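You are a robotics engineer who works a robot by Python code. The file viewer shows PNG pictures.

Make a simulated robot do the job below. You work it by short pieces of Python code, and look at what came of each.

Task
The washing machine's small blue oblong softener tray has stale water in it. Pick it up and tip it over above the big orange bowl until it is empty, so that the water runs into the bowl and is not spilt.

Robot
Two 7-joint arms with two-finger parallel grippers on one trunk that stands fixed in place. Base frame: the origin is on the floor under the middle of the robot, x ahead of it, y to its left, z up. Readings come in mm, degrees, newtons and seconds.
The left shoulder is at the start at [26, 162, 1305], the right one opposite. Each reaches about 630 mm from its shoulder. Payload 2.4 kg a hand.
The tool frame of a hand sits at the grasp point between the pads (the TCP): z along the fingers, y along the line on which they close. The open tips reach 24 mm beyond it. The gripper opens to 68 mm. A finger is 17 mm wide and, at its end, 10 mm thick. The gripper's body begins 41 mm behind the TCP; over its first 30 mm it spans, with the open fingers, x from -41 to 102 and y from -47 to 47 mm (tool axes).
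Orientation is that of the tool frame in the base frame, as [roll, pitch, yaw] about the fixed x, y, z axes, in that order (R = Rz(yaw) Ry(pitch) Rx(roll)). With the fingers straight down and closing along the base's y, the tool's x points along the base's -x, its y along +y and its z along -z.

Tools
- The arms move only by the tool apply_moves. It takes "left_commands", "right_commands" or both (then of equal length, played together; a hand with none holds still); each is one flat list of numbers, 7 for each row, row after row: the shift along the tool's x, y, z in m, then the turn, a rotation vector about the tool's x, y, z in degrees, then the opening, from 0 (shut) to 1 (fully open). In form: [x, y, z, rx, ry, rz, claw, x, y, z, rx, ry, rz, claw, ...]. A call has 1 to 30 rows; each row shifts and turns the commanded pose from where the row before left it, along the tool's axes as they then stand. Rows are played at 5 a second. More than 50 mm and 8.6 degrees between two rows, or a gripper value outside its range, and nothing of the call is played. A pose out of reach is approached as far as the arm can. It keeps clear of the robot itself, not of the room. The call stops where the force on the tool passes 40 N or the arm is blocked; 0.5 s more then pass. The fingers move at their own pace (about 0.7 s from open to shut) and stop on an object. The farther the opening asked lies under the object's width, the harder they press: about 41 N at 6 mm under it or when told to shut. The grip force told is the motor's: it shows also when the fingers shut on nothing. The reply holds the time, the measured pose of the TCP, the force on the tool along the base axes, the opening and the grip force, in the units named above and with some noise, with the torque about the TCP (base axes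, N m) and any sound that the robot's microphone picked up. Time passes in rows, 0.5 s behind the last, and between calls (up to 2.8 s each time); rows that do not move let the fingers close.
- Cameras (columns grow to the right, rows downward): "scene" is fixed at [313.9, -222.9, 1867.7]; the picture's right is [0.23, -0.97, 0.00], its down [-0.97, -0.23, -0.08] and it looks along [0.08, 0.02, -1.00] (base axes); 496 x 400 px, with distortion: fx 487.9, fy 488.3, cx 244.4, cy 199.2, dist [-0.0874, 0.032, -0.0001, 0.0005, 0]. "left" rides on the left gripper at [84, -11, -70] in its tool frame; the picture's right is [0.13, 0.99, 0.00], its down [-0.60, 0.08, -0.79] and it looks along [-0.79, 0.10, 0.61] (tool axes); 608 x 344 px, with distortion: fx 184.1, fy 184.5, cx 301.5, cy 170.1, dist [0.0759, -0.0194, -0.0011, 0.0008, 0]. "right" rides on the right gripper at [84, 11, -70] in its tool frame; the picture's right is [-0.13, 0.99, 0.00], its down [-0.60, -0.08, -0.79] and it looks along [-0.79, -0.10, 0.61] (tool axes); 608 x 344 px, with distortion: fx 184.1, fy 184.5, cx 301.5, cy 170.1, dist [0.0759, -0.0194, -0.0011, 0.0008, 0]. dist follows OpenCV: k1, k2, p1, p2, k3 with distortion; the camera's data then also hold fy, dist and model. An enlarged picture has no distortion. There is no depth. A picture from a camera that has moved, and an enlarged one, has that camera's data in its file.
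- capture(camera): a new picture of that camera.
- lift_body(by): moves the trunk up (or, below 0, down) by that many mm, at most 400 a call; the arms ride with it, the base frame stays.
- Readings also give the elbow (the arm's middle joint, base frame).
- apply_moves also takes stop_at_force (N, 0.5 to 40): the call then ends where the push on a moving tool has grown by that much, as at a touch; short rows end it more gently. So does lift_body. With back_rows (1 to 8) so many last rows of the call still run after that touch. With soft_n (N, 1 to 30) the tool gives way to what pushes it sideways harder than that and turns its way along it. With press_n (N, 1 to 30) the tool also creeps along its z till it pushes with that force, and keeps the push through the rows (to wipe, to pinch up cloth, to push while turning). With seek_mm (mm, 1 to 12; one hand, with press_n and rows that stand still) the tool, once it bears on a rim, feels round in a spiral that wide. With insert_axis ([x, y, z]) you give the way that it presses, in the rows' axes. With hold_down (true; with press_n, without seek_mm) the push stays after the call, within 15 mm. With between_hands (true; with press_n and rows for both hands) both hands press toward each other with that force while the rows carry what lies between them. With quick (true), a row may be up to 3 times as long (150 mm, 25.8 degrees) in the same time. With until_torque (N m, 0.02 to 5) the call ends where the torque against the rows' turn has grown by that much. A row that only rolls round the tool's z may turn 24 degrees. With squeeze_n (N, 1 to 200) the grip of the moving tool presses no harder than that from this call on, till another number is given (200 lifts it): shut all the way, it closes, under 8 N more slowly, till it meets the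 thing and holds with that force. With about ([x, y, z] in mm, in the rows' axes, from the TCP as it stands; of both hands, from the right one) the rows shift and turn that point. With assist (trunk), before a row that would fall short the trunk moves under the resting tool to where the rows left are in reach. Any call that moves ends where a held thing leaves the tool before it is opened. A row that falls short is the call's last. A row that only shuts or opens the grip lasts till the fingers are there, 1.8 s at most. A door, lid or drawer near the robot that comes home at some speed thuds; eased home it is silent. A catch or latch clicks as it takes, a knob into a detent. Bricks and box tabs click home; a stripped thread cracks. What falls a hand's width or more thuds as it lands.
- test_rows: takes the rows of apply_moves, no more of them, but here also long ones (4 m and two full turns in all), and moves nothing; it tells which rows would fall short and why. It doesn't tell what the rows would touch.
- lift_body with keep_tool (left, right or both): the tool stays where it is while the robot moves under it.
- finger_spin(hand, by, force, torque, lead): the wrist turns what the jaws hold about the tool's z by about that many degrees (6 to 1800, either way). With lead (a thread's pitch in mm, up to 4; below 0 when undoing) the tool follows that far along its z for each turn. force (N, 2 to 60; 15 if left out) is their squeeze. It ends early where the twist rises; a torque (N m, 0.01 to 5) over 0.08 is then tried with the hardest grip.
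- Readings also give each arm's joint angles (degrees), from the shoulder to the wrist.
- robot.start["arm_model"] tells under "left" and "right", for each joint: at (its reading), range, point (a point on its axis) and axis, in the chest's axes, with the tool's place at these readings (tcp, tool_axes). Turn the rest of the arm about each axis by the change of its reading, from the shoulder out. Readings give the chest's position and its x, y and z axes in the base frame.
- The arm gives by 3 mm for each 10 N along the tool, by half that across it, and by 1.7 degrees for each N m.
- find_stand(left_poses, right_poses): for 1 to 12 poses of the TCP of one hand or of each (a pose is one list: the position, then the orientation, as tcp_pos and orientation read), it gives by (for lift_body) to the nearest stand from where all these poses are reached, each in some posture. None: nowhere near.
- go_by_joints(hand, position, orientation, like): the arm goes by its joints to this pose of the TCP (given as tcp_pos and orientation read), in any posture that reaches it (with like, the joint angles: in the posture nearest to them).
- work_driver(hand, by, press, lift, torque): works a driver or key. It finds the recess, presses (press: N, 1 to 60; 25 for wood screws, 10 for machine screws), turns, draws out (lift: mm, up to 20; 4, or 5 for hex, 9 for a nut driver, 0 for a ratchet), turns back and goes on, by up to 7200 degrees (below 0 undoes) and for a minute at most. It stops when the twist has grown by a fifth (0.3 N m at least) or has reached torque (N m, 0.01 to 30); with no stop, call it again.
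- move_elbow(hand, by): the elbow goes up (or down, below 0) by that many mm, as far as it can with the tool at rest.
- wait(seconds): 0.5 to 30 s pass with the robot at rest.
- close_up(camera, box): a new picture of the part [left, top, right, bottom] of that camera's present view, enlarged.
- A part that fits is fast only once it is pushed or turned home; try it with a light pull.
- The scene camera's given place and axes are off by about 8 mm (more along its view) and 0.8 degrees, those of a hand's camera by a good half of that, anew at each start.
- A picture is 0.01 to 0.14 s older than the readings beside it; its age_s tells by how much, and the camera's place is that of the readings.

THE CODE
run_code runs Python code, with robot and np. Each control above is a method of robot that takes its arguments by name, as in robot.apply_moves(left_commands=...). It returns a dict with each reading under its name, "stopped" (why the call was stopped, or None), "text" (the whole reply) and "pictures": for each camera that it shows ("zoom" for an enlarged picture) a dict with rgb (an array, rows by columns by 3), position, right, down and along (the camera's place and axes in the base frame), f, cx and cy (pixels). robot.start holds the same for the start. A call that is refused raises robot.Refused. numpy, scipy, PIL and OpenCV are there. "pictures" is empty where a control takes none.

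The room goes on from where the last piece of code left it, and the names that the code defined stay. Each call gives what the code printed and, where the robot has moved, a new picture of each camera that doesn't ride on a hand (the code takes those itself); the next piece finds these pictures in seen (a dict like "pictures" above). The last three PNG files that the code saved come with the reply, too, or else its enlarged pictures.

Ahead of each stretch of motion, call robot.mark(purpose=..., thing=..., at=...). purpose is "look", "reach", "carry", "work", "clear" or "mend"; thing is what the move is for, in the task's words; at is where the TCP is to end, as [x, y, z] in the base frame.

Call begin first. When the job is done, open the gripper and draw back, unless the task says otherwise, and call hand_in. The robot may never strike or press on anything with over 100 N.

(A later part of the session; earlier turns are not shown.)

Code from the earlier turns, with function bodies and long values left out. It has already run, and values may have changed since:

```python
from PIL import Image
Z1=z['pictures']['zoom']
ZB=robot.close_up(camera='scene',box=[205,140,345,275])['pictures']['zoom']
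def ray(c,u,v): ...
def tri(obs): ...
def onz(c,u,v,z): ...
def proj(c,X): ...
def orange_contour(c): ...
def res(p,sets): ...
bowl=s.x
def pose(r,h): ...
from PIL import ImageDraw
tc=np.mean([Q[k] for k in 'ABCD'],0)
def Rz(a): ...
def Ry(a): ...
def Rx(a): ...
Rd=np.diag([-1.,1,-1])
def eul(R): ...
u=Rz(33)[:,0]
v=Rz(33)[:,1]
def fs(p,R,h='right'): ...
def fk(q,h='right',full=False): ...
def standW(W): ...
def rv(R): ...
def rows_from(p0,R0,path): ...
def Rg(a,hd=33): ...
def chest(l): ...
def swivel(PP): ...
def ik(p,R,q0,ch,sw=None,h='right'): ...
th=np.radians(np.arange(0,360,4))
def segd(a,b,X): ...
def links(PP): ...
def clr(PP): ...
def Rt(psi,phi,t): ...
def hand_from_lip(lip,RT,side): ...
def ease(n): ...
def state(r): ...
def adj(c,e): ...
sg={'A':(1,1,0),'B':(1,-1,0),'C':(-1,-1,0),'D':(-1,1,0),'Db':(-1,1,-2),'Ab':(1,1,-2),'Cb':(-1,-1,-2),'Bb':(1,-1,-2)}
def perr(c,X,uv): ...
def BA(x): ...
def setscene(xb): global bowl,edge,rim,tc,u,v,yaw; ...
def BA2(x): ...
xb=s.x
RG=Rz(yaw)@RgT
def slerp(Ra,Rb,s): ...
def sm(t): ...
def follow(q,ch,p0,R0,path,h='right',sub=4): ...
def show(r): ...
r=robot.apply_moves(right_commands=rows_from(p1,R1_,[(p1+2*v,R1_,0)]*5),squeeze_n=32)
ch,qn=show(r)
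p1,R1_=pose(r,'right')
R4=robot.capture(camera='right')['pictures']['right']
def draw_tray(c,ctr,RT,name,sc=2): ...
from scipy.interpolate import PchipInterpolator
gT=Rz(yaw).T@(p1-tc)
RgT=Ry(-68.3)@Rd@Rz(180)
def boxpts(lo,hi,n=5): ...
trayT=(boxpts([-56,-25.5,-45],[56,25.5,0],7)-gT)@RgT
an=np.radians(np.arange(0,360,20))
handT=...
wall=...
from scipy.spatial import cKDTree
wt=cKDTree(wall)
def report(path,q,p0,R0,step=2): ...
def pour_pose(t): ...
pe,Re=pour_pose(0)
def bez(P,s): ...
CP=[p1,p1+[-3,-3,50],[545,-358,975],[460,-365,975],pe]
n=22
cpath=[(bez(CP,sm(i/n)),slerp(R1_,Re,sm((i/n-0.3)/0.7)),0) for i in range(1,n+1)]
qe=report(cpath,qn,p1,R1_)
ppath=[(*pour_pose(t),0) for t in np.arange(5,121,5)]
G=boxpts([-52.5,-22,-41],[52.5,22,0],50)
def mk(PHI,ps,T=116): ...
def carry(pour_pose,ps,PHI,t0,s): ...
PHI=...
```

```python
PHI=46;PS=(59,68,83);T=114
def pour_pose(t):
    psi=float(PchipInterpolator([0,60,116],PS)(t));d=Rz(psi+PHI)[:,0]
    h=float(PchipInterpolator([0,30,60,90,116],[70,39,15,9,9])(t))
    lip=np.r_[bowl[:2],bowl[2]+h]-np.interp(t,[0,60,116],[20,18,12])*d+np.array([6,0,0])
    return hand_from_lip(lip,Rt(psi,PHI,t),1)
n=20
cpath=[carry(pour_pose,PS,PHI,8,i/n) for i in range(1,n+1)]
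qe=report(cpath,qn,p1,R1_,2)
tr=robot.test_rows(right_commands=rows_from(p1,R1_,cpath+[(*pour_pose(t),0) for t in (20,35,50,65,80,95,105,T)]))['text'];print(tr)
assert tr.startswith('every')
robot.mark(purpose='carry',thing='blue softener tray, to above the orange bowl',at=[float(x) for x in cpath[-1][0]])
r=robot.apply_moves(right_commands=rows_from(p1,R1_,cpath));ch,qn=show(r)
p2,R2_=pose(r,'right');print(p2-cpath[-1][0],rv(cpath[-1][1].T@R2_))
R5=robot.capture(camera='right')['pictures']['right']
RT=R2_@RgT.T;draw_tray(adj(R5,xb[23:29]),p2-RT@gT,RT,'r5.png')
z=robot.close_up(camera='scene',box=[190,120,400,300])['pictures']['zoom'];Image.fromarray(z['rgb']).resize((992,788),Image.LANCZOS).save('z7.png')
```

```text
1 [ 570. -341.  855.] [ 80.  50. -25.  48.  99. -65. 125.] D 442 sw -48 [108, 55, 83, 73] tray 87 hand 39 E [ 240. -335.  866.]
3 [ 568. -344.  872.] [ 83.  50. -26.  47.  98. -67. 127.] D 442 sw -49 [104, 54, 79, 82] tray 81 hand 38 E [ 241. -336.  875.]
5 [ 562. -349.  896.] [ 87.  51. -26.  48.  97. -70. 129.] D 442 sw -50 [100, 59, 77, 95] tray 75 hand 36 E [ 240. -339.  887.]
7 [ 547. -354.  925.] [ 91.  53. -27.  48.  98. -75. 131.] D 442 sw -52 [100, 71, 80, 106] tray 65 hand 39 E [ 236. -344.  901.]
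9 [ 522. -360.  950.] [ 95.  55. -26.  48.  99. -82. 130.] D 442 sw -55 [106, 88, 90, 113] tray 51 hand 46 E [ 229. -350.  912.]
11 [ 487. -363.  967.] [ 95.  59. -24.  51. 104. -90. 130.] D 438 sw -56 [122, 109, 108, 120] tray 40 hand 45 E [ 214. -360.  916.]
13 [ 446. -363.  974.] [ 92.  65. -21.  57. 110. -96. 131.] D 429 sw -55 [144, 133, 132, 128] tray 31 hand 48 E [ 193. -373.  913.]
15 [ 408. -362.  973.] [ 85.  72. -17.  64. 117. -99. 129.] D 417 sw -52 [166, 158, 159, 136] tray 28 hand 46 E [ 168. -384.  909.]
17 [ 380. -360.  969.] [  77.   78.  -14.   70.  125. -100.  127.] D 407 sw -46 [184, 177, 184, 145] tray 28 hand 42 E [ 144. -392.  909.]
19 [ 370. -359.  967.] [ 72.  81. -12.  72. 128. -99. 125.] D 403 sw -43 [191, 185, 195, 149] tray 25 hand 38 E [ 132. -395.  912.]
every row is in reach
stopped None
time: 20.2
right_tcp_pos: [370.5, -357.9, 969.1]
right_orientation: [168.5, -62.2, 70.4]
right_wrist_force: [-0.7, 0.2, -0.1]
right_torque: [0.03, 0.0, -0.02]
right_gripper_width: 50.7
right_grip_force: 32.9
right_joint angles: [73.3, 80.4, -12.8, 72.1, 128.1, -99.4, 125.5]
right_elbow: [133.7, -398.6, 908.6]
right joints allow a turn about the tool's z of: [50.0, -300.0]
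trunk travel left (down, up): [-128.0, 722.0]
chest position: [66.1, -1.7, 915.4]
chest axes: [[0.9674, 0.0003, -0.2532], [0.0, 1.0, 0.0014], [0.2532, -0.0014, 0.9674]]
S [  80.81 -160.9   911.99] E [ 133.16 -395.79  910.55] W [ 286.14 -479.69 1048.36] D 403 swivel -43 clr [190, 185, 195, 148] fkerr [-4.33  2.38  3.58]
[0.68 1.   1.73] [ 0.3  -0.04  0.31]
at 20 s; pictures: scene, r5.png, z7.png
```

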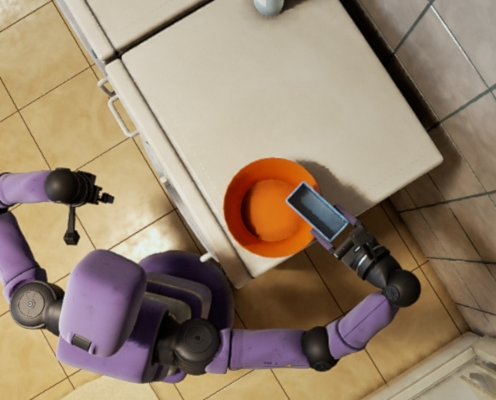

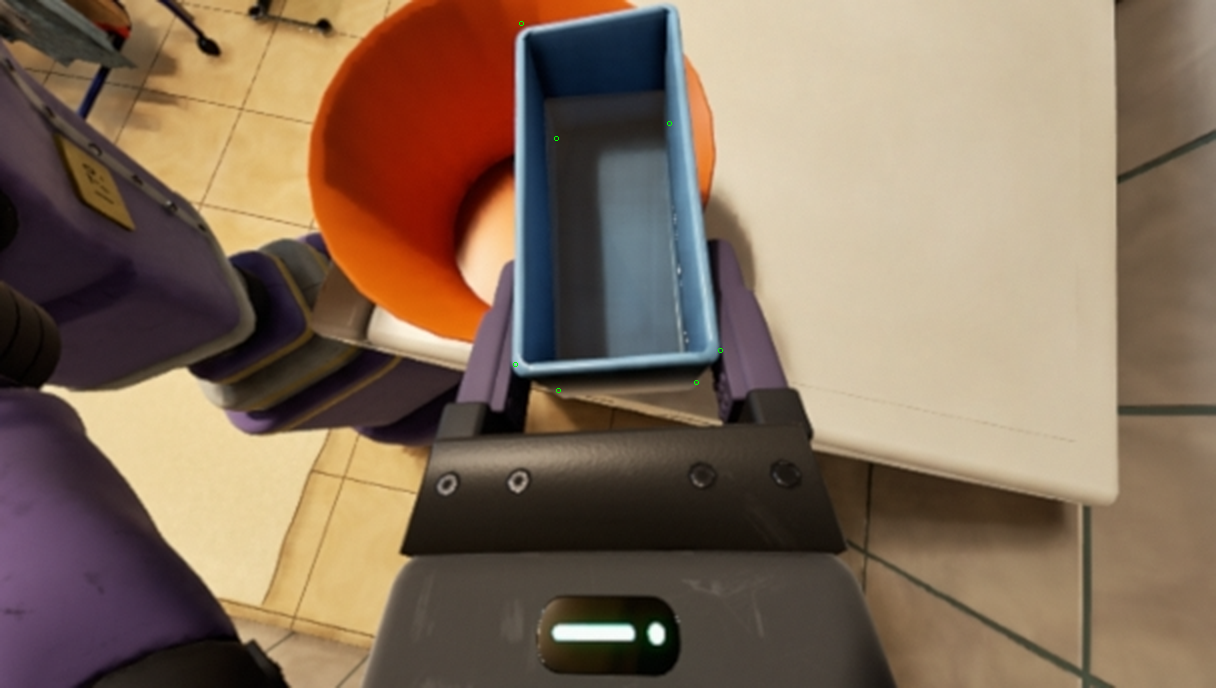

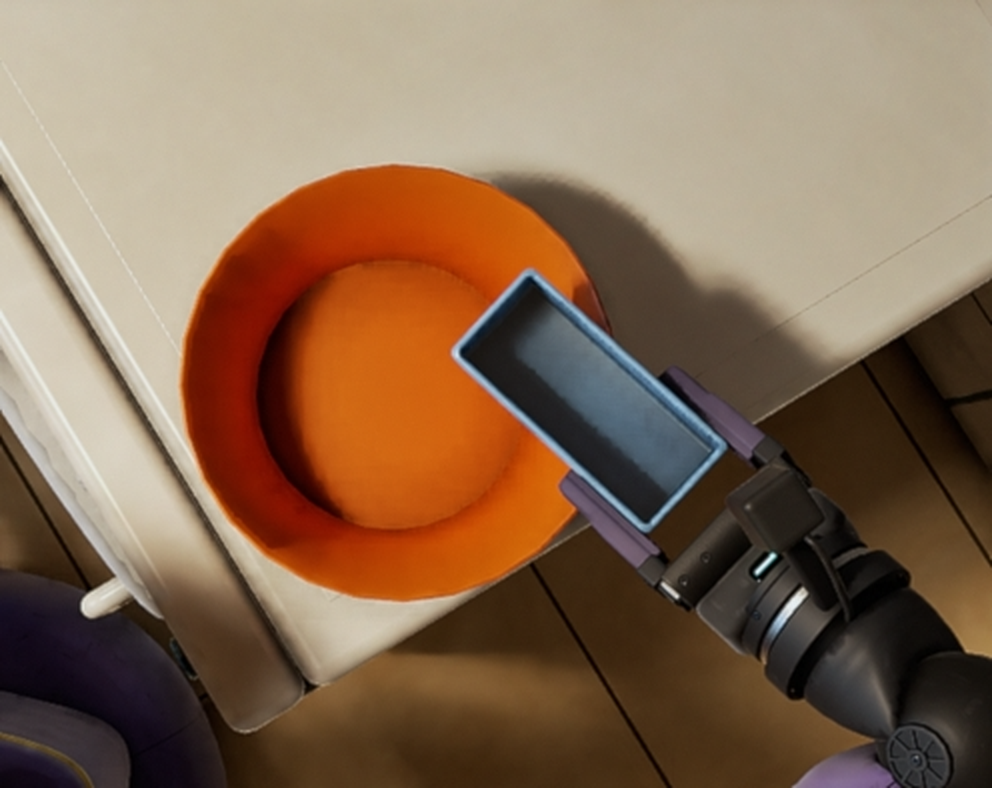

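```python
w=np.interp(np.arange(30),[0,2,5,8,17,22,26,29],[1.2,3.4,3.4,2.6,3.0,5.6,5.6,1.5]);ts=8+(T-8)*np.cumsum(w)/w.sum();print(ts)
ppath=[(*pour_pose(t),0) for t in ts]
pc,Rc=cpath[-1][:2]
report(ppath,qn,pc,Rc,3)
rows=rows_from(pc,Rc,ppath);rr=np.array(rows).reshape(-1,7);print(np.linalg.norm(rr[:,3:6],axis=1).max())
tr=robot.test_rows(right_commands=rows)['text'];print(tr);assert tr.startswith('every')
robot.mark(purpose='work',thing='pour the stale water from the blue softener tray into the orange bowl',at=[float(x) for x in ppath[-1][0]])
r=robot.apply_moves(right_commands=rows);ch,qn=show(r)
r=robot.wait(seconds=1.5)
p3,R3_=pose(r,'right');print(p3-ppath[-1][0],rv(ppath[-1][1].T@R3_),'tilt',np.degrees(np.arccos((R3_@RgT.T)[2,2])))
R6=robot.capture(camera='right')['pictures']['right'];Image.fromarray(R6['rgb']).resize((1216,688),Image.LANCZOS).save('r6.png')
z=robot.close_up(camera='scene',box=[190,120,400,300])['pictures']['zoom'];Image.fromarray(z['rgb']).resize((992,788),Image.LANCZOS).save('z8.png')
```

```text
[  9.21  11.54  14.97  18.41  21.84  25.28  28.45  31.34  33.97  36.64  39.36  42.12  44.93  47.78  50.68  53.62  56.6   59.64  63.19  67.28  71.88  77.02
  82.67  88.33  93.99  99.65 105.31 109.59 112.48 114.  ]
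2 [ 371. -359.  970.] [  80.   78.  -15.   73.  121. -103.  124.] D 401 sw -48 [185, 180, 187, 145] tray 24 hand 36 E [ 142. -394.  912.]
5 [ 373. -356.  975.] [  87.   76.  -17.   76.  113. -106.  121.] D 396 sw -52 [178, 174, 177, 143] tray 24 hand 35 E [ 151. -391.  916.]
8 [ 374. -352.  979.] [  90.   75.  -18.   79.  107. -108.  118.] D 388 sw -53 [174, 170, 173, 142] tray 23 hand 34 E [ 156. -390.  919.]
11 [ 374. -347.  981.] [  92.   74.  -19.   84.  103. -108.  115.] D 378 sw -54 [173, 167, 171, 142] tray 22 hand 34 E [ 157. -389.  921.]
14 [ 374. -340.  984.] [  94.   74.  -20.   89.  100. -108.  112.] D 365 sw -53 [172, 166, 171, 142] tray 22 hand 35 E [ 158. -389.  923.]
17 [ 373. -331.  988.] [  95.   74.  -20.   95.   96. -108.  110.] D 350 sw -52 [172, 164, 171, 142] tray 25 hand 38 E [ 158. -388.  924.]
20 [ 370. -317.  994.] [  96.   74.  -21.  103.   91. -108.  107.] D 326 sw -51 [171, 162, 170, 142] tray 31 hand 45 E [ 158. -388.  926.]
23 [ 362. -298. 1000.] [  96.   75.  -21.  116.   86. -106.  103.] D 289 sw -48 [175, 163, 176, 144] tray 38 hand 56 E [ 153. -390.  927.]
26 [ 352. -278. 1000.] [ 93.  81. -19. 129.  83. -98.  98.] D 245 sw -42 [189, 172, 198, 150] tray 43 hand 64 E [ 131. -396.  927.]
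29 [ 345. -270.  998.] [ 89.  89. -18. 136.  81. -88.  96.] D 221 sw -34 [204, 181, 226, 158] tray 49 hand 56 E [ 101. -400.  933.]
5.91223057024033
every row is in reach
stopped None
time: 27.5
right_tcp_pos: [344.8, -271.3, 999.6]
right_orientation: [124.5, 37.8, 109.3]
right_wrist_force: [-0.4, 0.5, 1.3]
right_torque: [-0.03, 0.0, 0.01]
right_gripper_width: 50.8
right_grip_force: 32.1
right_joint angles: [92.4, 90.5, -22.4, 136.0, 82.3, -86.4, 94.7]
right_elbow: [93.2, -402.9, 931.1]
right joints allow a turn about the tool's z of: [70.0, -260.0]
trunk travel left (down, up): [-128.0, 722.0]
chest position: [65.1, -1.4, 915.5]
chest axes: [[0.9677, 0.0002, -0.2519], [0.0, 1.0, 0.0008], [0.2519, -0.0008, 0.9677]]
S [  79.81 -160.6   912.22] E [  92.64 -399.86  934.71] W [ 191.01 -259.6  1076.41] D 222 swivel -33 clr [207, 185, 234, 160] fkerr [-5.25  2.46  3.32]
[-0.17 -1.36  1.48] [ 0.37  0.38 -0.29] tilt 113.82798963370517
at 29 s; pictures: scene, r6.png, z8.png
```

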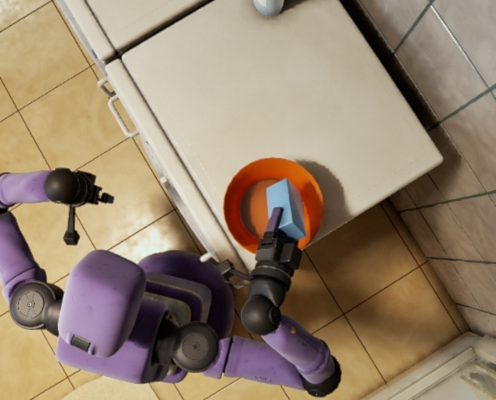

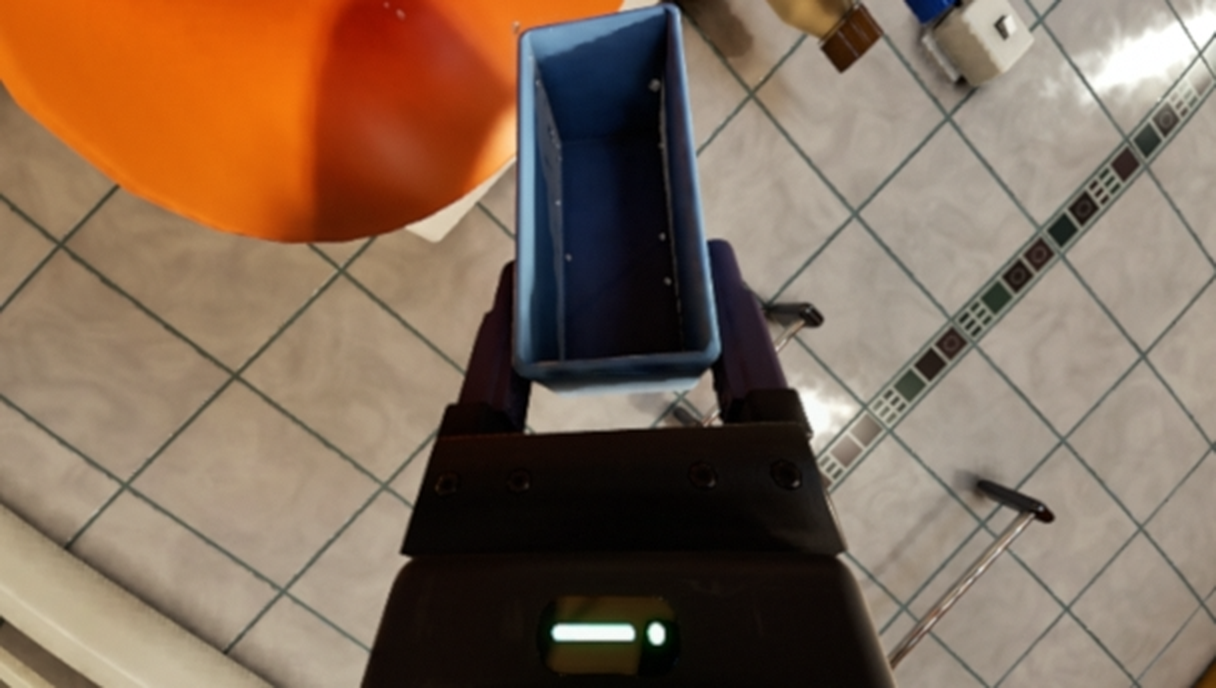

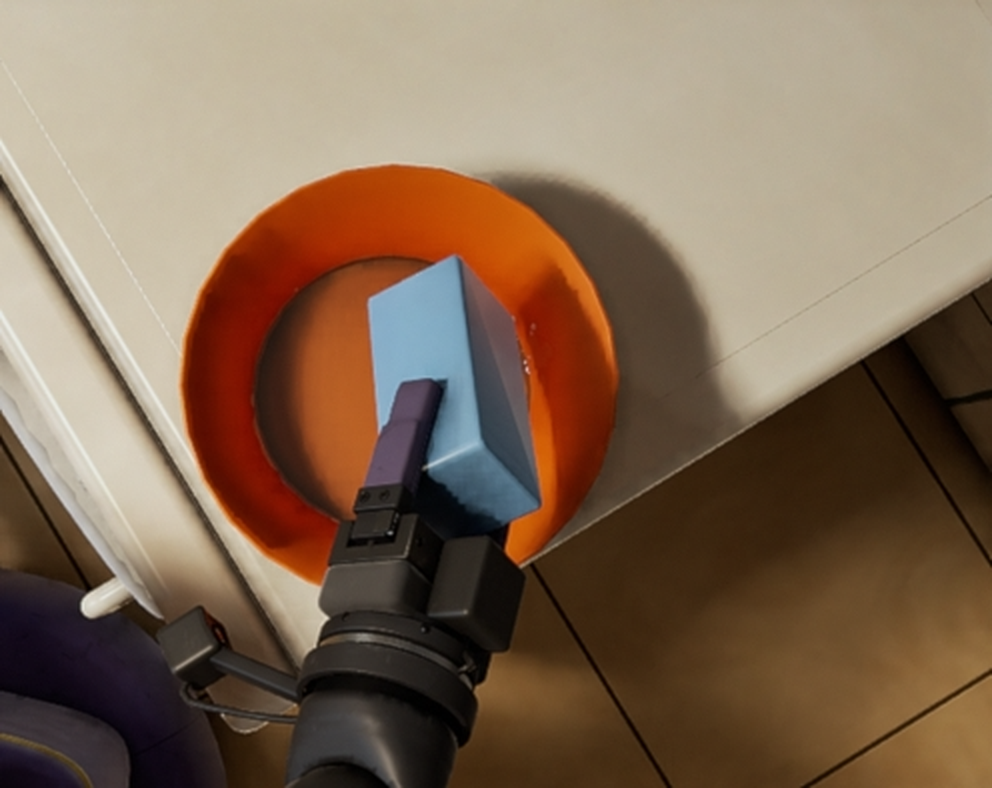

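```python
r=robot.wait(seconds=1.5);ch,qn=show(r)
z=robot.close_up(camera='right',box=[190,0,400,130])['pictures']['zoom'];Image.fromarray(z['rgb']).point(lambda v:255*(v/255)**0.7).resize((1216,692),Image.LANCZOS).save('z9.png')
pc,Rc=ppath[-1][:2]
pdown=p1-4*v-2*u+np.array([0,0,6.])
dense=[pour_pose(t) for t in np.linspace(T,45,40)]
pa=dense[-1][0];psa=float(PchipInterpolator([0,60,116],PS)(45))
for s in np.linspace(0,1,80)[1:]:
    p=bez([pa,pa+[12,-22,0],[500,-372,1005],pdown+[-4,-10,95],pdown],s)
    dense.append((p,Rt(psa+(yaw-psa)*sm(s/0.8),PHI,45*max(0,1-s/0.55)**1.6)@RgT))
ds=np.array([0]+[np.hypot(np.linalg.norm(b[0]-a[0])/24,np.linalg.norm(rv(a[1].T@b[1]))/8) for a,b in zip(dense,dense[1:])]);S=np.cumsum(ds);print(S[-1])
n=29;w=np.interp(np.arange(n),[0,3,n-6,n-1],[.3,1,1,.2]);Si=np.interp(np.cumsum(w)/w.sum()*S[-1],S,np.arange(len(S)))
bpath=[]
for x in Si:
    i=min(int(x),len(S)-2);f=x-i;bpath.append((dense[i][0]*(1-f)+dense[i+1][0]*f,slerp(dense[i][1],dense[i+1][1],f),0))
report(bpath,qn,pc,Rc,2)
brows=rows_from(pc,Rc,bpath);rr=np.array(brows).reshape(-1,7);print(np.linalg.norm(rr[:,3:6],axis=1).max(),np.linalg.norm(rr[:,:3],axis=1).max())
print(robot.test_rows(right_commands=brows)['text'])
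```

```text
stopped None
time: 30.5
right_tcp_pos: [344.8, -271.1, 999.6]
right_orientation: [124.5, 37.8, 109.3]
right_wrist_force: [-0.6, 0.5, -0.3]
right_mean force: [-0.01, 0.14, -0.25]
right_torque: [0.03, 0.0, 0.01]
right_gripper_width: 50.8
right_grip_force: 31.6
right_joint angles: [92.4, 90.5, -22.4, 136.0, 82.3, -86.4, 94.7]
right_elbow: [93.2, -402.9, 931.1]
trunk travel left (down, up): [-128.0, 722.0]
chest position: [65.1, -1.4, 915.5]
chest axes: [[0.9677, 0.0002, -0.252], [0.0, 1.0, 0.0007], [0.252, -0.0007, 0.9677]]
S [  79.81 -160.6   912.23] E [  92.64 -399.86  934.74] W [ 191.03 -259.58 1076.42] D 222 swivel -33 clr [207, 185, 234, 160] fkerr [-5.24  2.28  3.32]
24.65549729818004
1 [ 349. -275. 1000.] [ 94.  86. -22. 131.  83. -93.  96.] D 238 sw -37 [200, 181, 216, 156] tray 45 hand 65 E [ 112. -398.  931.]
3 [ 358. -289. 1001.] [  97.   79.  -23.  122.   86. -101.  100.] D 271 sw -44 [186, 172, 192, 150] tray 39 hand 61 E [ 136. -394.  930.]
5 [ 366. -305.  998.] [  98.   77.  -24.  111.   89. -105.  104.] D 304 sw -47 [179, 169, 182, 147] tray 36 hand 51 E [ 147. -391.  929.]
7 [ 371. -322.  993.] [  97.   76.  -24.  101.   94. -107.  107.] D 335 sw -50 [177, 169, 178, 145] tray 30 hand 43 E [ 151. -390.  928.]
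9 [ 374. -337.  985.] [  95.   76.  -23.   91.  100. -107.  111.] D 361 sw -51 [178, 171, 178, 145] tray 23 hand 35 E [ 151. -390.  926.]
11 [ 378. -348.  982.] [  95.   74.  -23.   80.  105. -108.  114.] D 387 sw -53 [173, 169, 171, 143] tray 23 hand 36 E [ 157. -388.  925.]
13 [ 397. -356.  984.] [  98.   69.  -24.   67.  106. -109.  118.] D 413 sw -57 [157, 154, 151, 137] tray 25 hand 45 E [ 177. -380.  926.]
15 [ 424. -361.  985.] [ 100.   65.  -24.   57.  105. -106.  123.] D 429 sw -59 [142, 138, 133, 132] tray 28 hand 52 E [ 193. -372.  929.]
17 [ 457. -363.  982.] [100.  61. -24.  52. 103. -99. 128.] D 437 sw -60 [129, 123, 119, 126] tray 38 hand 53 E [ 206. -365.  926.]
19 [ 493. -362.  972.] [ 97.  58. -24.  50. 101. -89. 132.] D 439 sw -58 [118, 106, 105, 120] tray 47 hand 52 E [ 217. -359.  919.]
21 [ 529. -359.  950.] [ 94.  55. -26.  50.  97. -79. 133.] D 440 sw -54 [107, 86, 91, 113] tray 55 hand 47 E [ 228. -350.  909.]
23 [ 557. -352.  914.] [ 90.  51. -26.  46.  96. -72. 130.] D 444 sw -52 [97, 64, 76, 102] tray 73 hand 39 E [ 239. -340.  896.]
25 [ 568. -347.  880.] [ 86.  49. -26.  44.  97. -69. 126.] D 446 sw -51 [98, 55, 74, 87] tray 81 hand 40 E [ 243. -335.  882.]
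27 [ 571. -345.  860.] [ 82.  49. -25.  45.  98. -67. 124.] D 445 sw -49 [104, 56, 79, 77] tray 88 hand 41 E [ 242. -334.  871.]
28 [ 571. -345.  856.] [ 81.  49. -25.  45.  98. -66. 123.] D 445 sw -49 [105, 57, 80, 74] tray 89 hand 42 E [ 241. -334.  869.]
7.49768745278675 0.0233888407992718
every row is in reach
at 30 s; pictures: scene, z9.png
```

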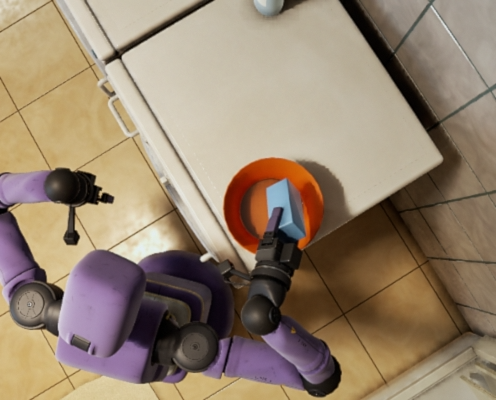

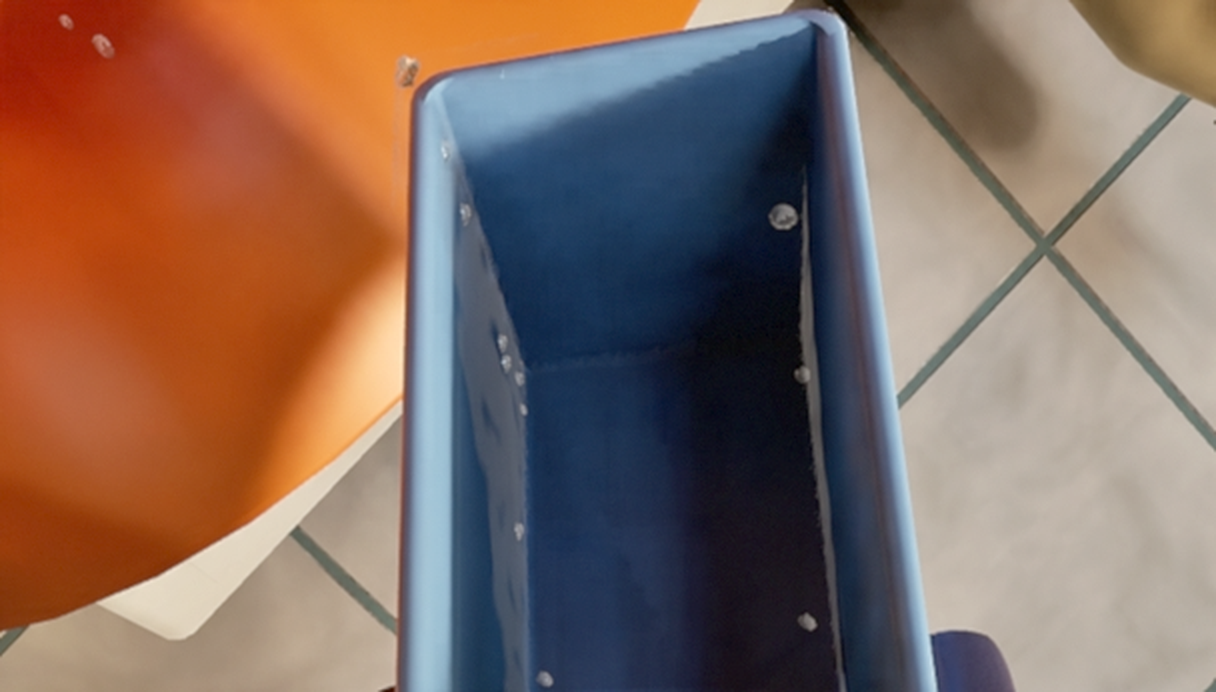

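```python
robot.mark(purpose='carry',thing='empty blue softener tray, back to its place',at=[float(x) for x in pdown-[0,0,6]])
r=robot.apply_moves(right_commands=brows);ch,qn=show(r)
p4,R4_=pose(r,'right');print(p4-pdown,rv(bpath[-1][1].T@R4_))
assert r['stopped'] is None and np.linalg.norm(p4-pdown)<6
dz=p4[2]-p1[2]+3
r=robot.apply_moves(right_commands=rows_from(p4,R4_,[(p4-[0,0,dz*k/4],R4_,0) for k in range(1,5)]),stop_at_force=3);ch,qn=show(r)
R7=robot.capture(camera='right')['pictures']['right'];Image.fromarray(R7['rgb']).resize((1216,688),Image.LANCZOS).save('r7.png')
```

```text
stopped None
time: 37.3
right_tcp_pos: [570.2, -342.8, 856.3]
right_orientation: [-179.8, -67.9, 32.6]
right_wrist_force: [-0.2, 0.2, -0.7]
right_torque: [0.0, 0.01, 0.02]
right_gripper_width: 50.8
right_grip_force: 31.7
right_joint angles: [79.0, 48.4, -21.1, 47.6, 95.6, -66.8, 125.1]
right_elbow: [242.5, -333.4, 864.4]
right joints allow a turn about the tool's z of: [50.0, -290.0]
trunk travel left (down, up): [-128.0, 722.0]
chest position: [66.0, -1.7, 915.9]
chest axes: [[0.9676, 0.0003, -0.2524], [0.0, 1.0, 0.001], [0.2524, -0.0009, 0.9676]]
S [  80.71 -160.9   912.57] E [ 241.11 -333.54  863.79] W [ 435.57 -424.44  921.68] D 442 swivel -51 clr [108, 56, 83, 71] fkerr [-4.97  1.56  3.58]
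[-0.99  1.75  0.8 ] [ 0.01 -0.4   0.08]
stopped stopped in row 4 (right hand): the force on the tool changed by as much as was asked; the commanded pose now lies on the row's line, as far along as the tool got
time: 38.8
right_tcp_pos: [570.3, -344.1, 849.6]
right_orientation: [-179.7, -68.3, 32.6]
right_wrist_force: [0.0, 0.1, 0.8]
right_torque: [0.07, -0.11, 0.03]
right_gripper_width: 50.8
right_grip_force: 31.5
right_joint angles: [78.0, 48.1, -20.4, 47.0, 96.1, -66.4, 123.7]
right_elbow: [242.2, -332.6, 860.9]
right joints allow a turn about the tool's z of: [50.0, -290.0]
trunk travel left (down, up): [-130.0, 720.0]
chest position: [65.9, -1.6, 915.8]
chest axes: [[0.9676, 0.0002, -0.2524], [0.0, 1.0, 0.0008], [0.2524, -0.0008, 0.9676]]
stopped in row 4 (right hand): the force on the tool changed by as much as was asked; the commanded pose now lies on the row's line, as far along as the tool got
S [  80.61 -160.8   912.5 ] E [ 240.79 -332.79  860.77] W [ 435.59 -425.56  914.44] D 443 swivel -51 clr [110, 59, 85, 68] fkerr [-4.87  2.1   3.95]
at 39 s; pictures: scene, r7.png
```

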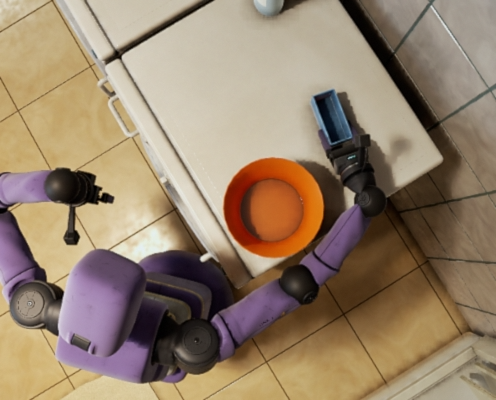

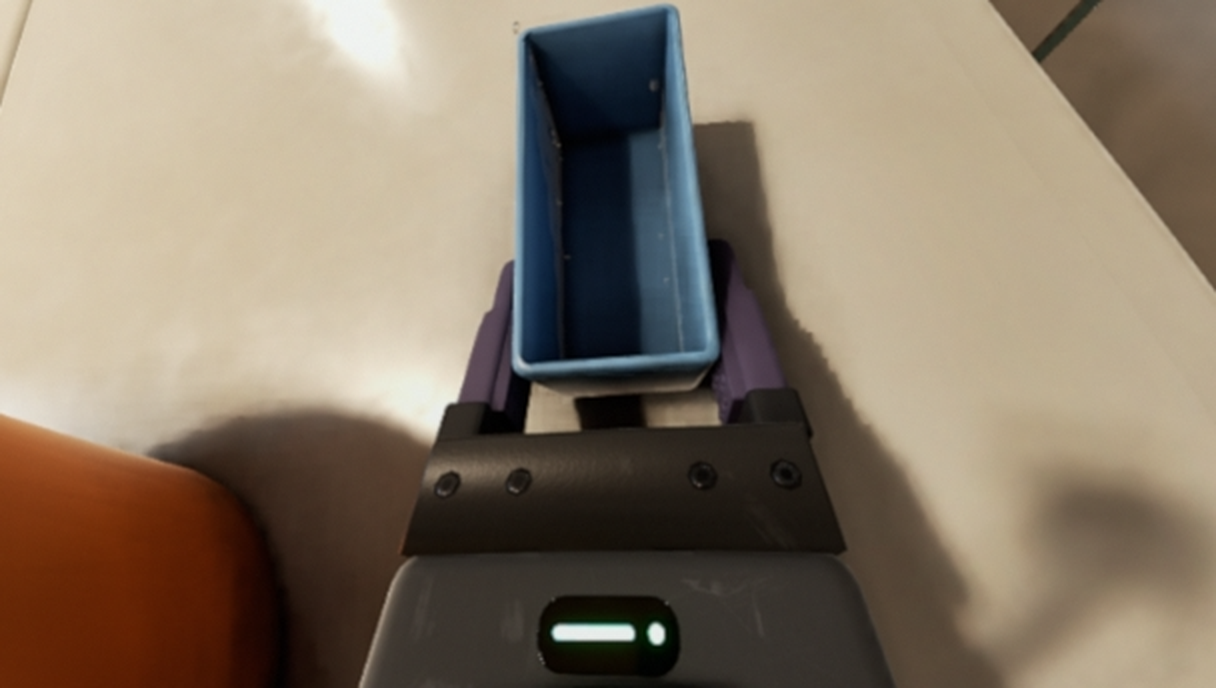

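```python
p5,R5_=pose(r,'right');pend=np.array([478,-412,950.]);n=10
cl_path=[(p5,R5_,1)]*3+[(bez([p5,p5-60*u+[0,0,32],pend],sm(i/n)),slerp(R5_,Rg(68,20),sm((i/n-0.3)/0.7)),1) for i in range(1,n+1)]
report(cl_path,qn,p5,R5_,2)
rows=rows_from(p5,R5_,cl_path);tr=robot.test_rows(right_commands=rows)['text'];print(tr);assert tr.startswith('every')
robot.mark(purpose='clear',thing='blue softener tray',at=[float(x) for x in pend])
r=robot.apply_moves(right_commands=rows);ch,qn=show(r)
z=robot.close_up(camera='scene',box=[190,70,420,300])['pictures']['zoom'];Image.fromarray(z['rgb']).resize((992,788),Image.LANCZOS).save('f1.png')
z=robot.close_up(camera='scene',box=[205,140,345,275])['pictures']['zoom'];z2=robot.close_up(camera='scene',box=[290,70,380,160])['pictures']['zoom']
Image.fromarray(np.vstack([np.hstack([ZB['rgb'],z['rgb']]),np.hstack([Z1['rgb'],z2['rgb']])])).save('f2.png')
```

```text
1 [ 570. -344.  850.] [ 78.  48. -21.  47.  96. -67. 124.] D 443 sw -51 [109, 58, 84, 68] tray 90 hand 42 E [ 241. -333.  861.]
3 [ 567. -346.  851.] [ 78.  49. -20.  48.  96. -67. 124.] D 442 sw -51 [111, 60, 86, 70] tray 88 hand 41 E [ 239. -335.  861.]
5 [ 549. -358.  865.] [ 76.  53. -19.  53.  98. -69. 127.] D 436 sw -50 [126, 74, 102, 89] tray 75 hand 37 E [ 224. -347.  862.]
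7 [ 522. -377.  891.] [ 72.  60. -16.  61. 100. -70. 134.] D 424 sw -47 [147, 97, 128, 113] tray 62 hand 36 E [ 201. -365.  867.]
9 [ 496. -397.  922.] [ 70.  67. -14.  68. 100. -69. 142.] D 411 sw -45 [165, 123, 152, 127] tray 60 hand 38 E [ 176. -379.  879.]
11 [ 480. -410.  946.] [ 71.  72. -13.  71.  99. -69. 148.] D 405 sw -44 [174, 141, 166, 135] tray 63 hand 53 E [ 163. -386.  889.]
12 [ 478. -412.  950.] [ 71.  72. -13.  72.  98. -69. 149.] D 404 sw -44 [175, 144, 167, 136] tray 64 hand 56 E [ 161. -387.  891.]
every row is in reach
stopped None
time: 42.9
right_tcp_pos: [479.8, -411.3, 948.7]
right_orientation: [180.0, -67.6, 20.1]
right_wrist_force: [0.0, -0.9, -0.3]
right_torque: [-0.01, -0.04, 0.02]
right_gripper_width: 67.6
right_grip_force: 0.1
right_joint angles: [71.9, 71.1, -12.6, 70.8, 97.0, -70.2, 148.8]
right_elbow: [166.5, -388.3, 887.3]
right joints allow a turn about the tool's z of: [20.0, -320.0]
trunk travel left (down, up): [-130.0, 720.0]
chest position: [66.4, -1.7, 916.0]
chest axes: [[0.9678, 0.0003, -0.2518], [0.0, 1.0, 0.0013], [0.2518, -0.0013, 0.9678]]
S [  81.11 -160.9   912.62] E [ 164.87 -385.37  890.  ] W [ 331.04 -463.21 1015.57] D 406 swivel -45 clr [172, 142, 163, 134] fkerr [-4.53  0.78  3.82]
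at 43 s; pictures: scene, f1.png, f2.png
```

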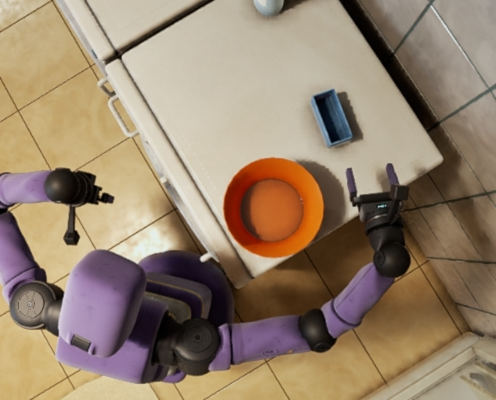

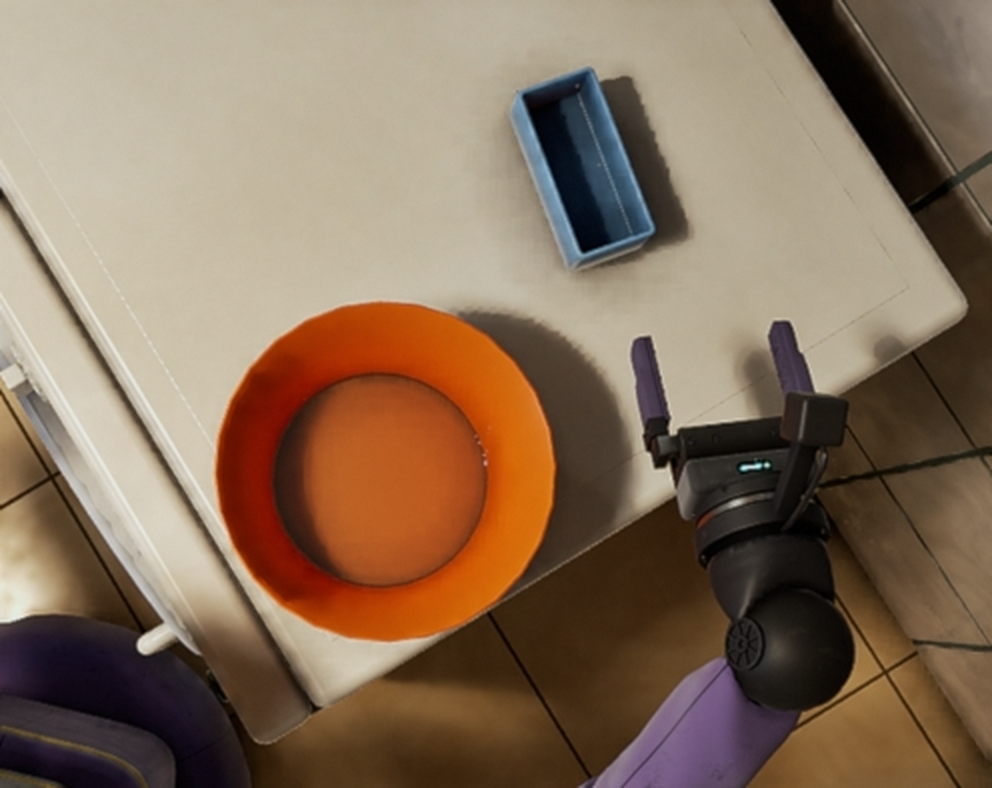

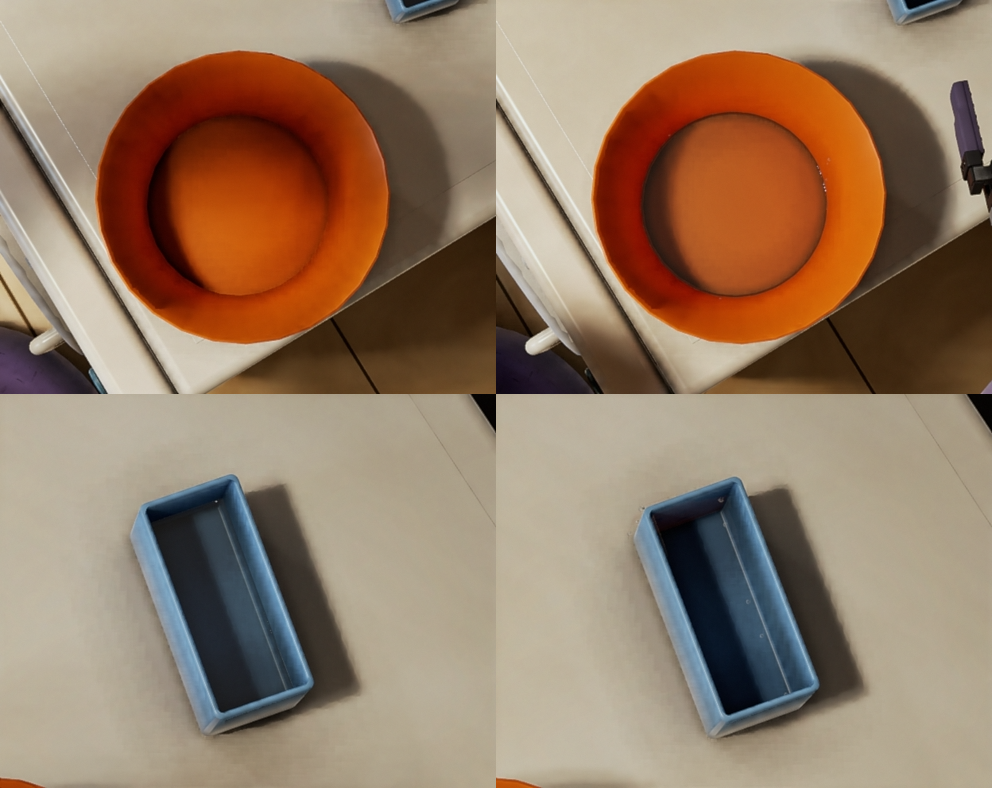

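Request:
hand_in()

```text
Handed in.
```

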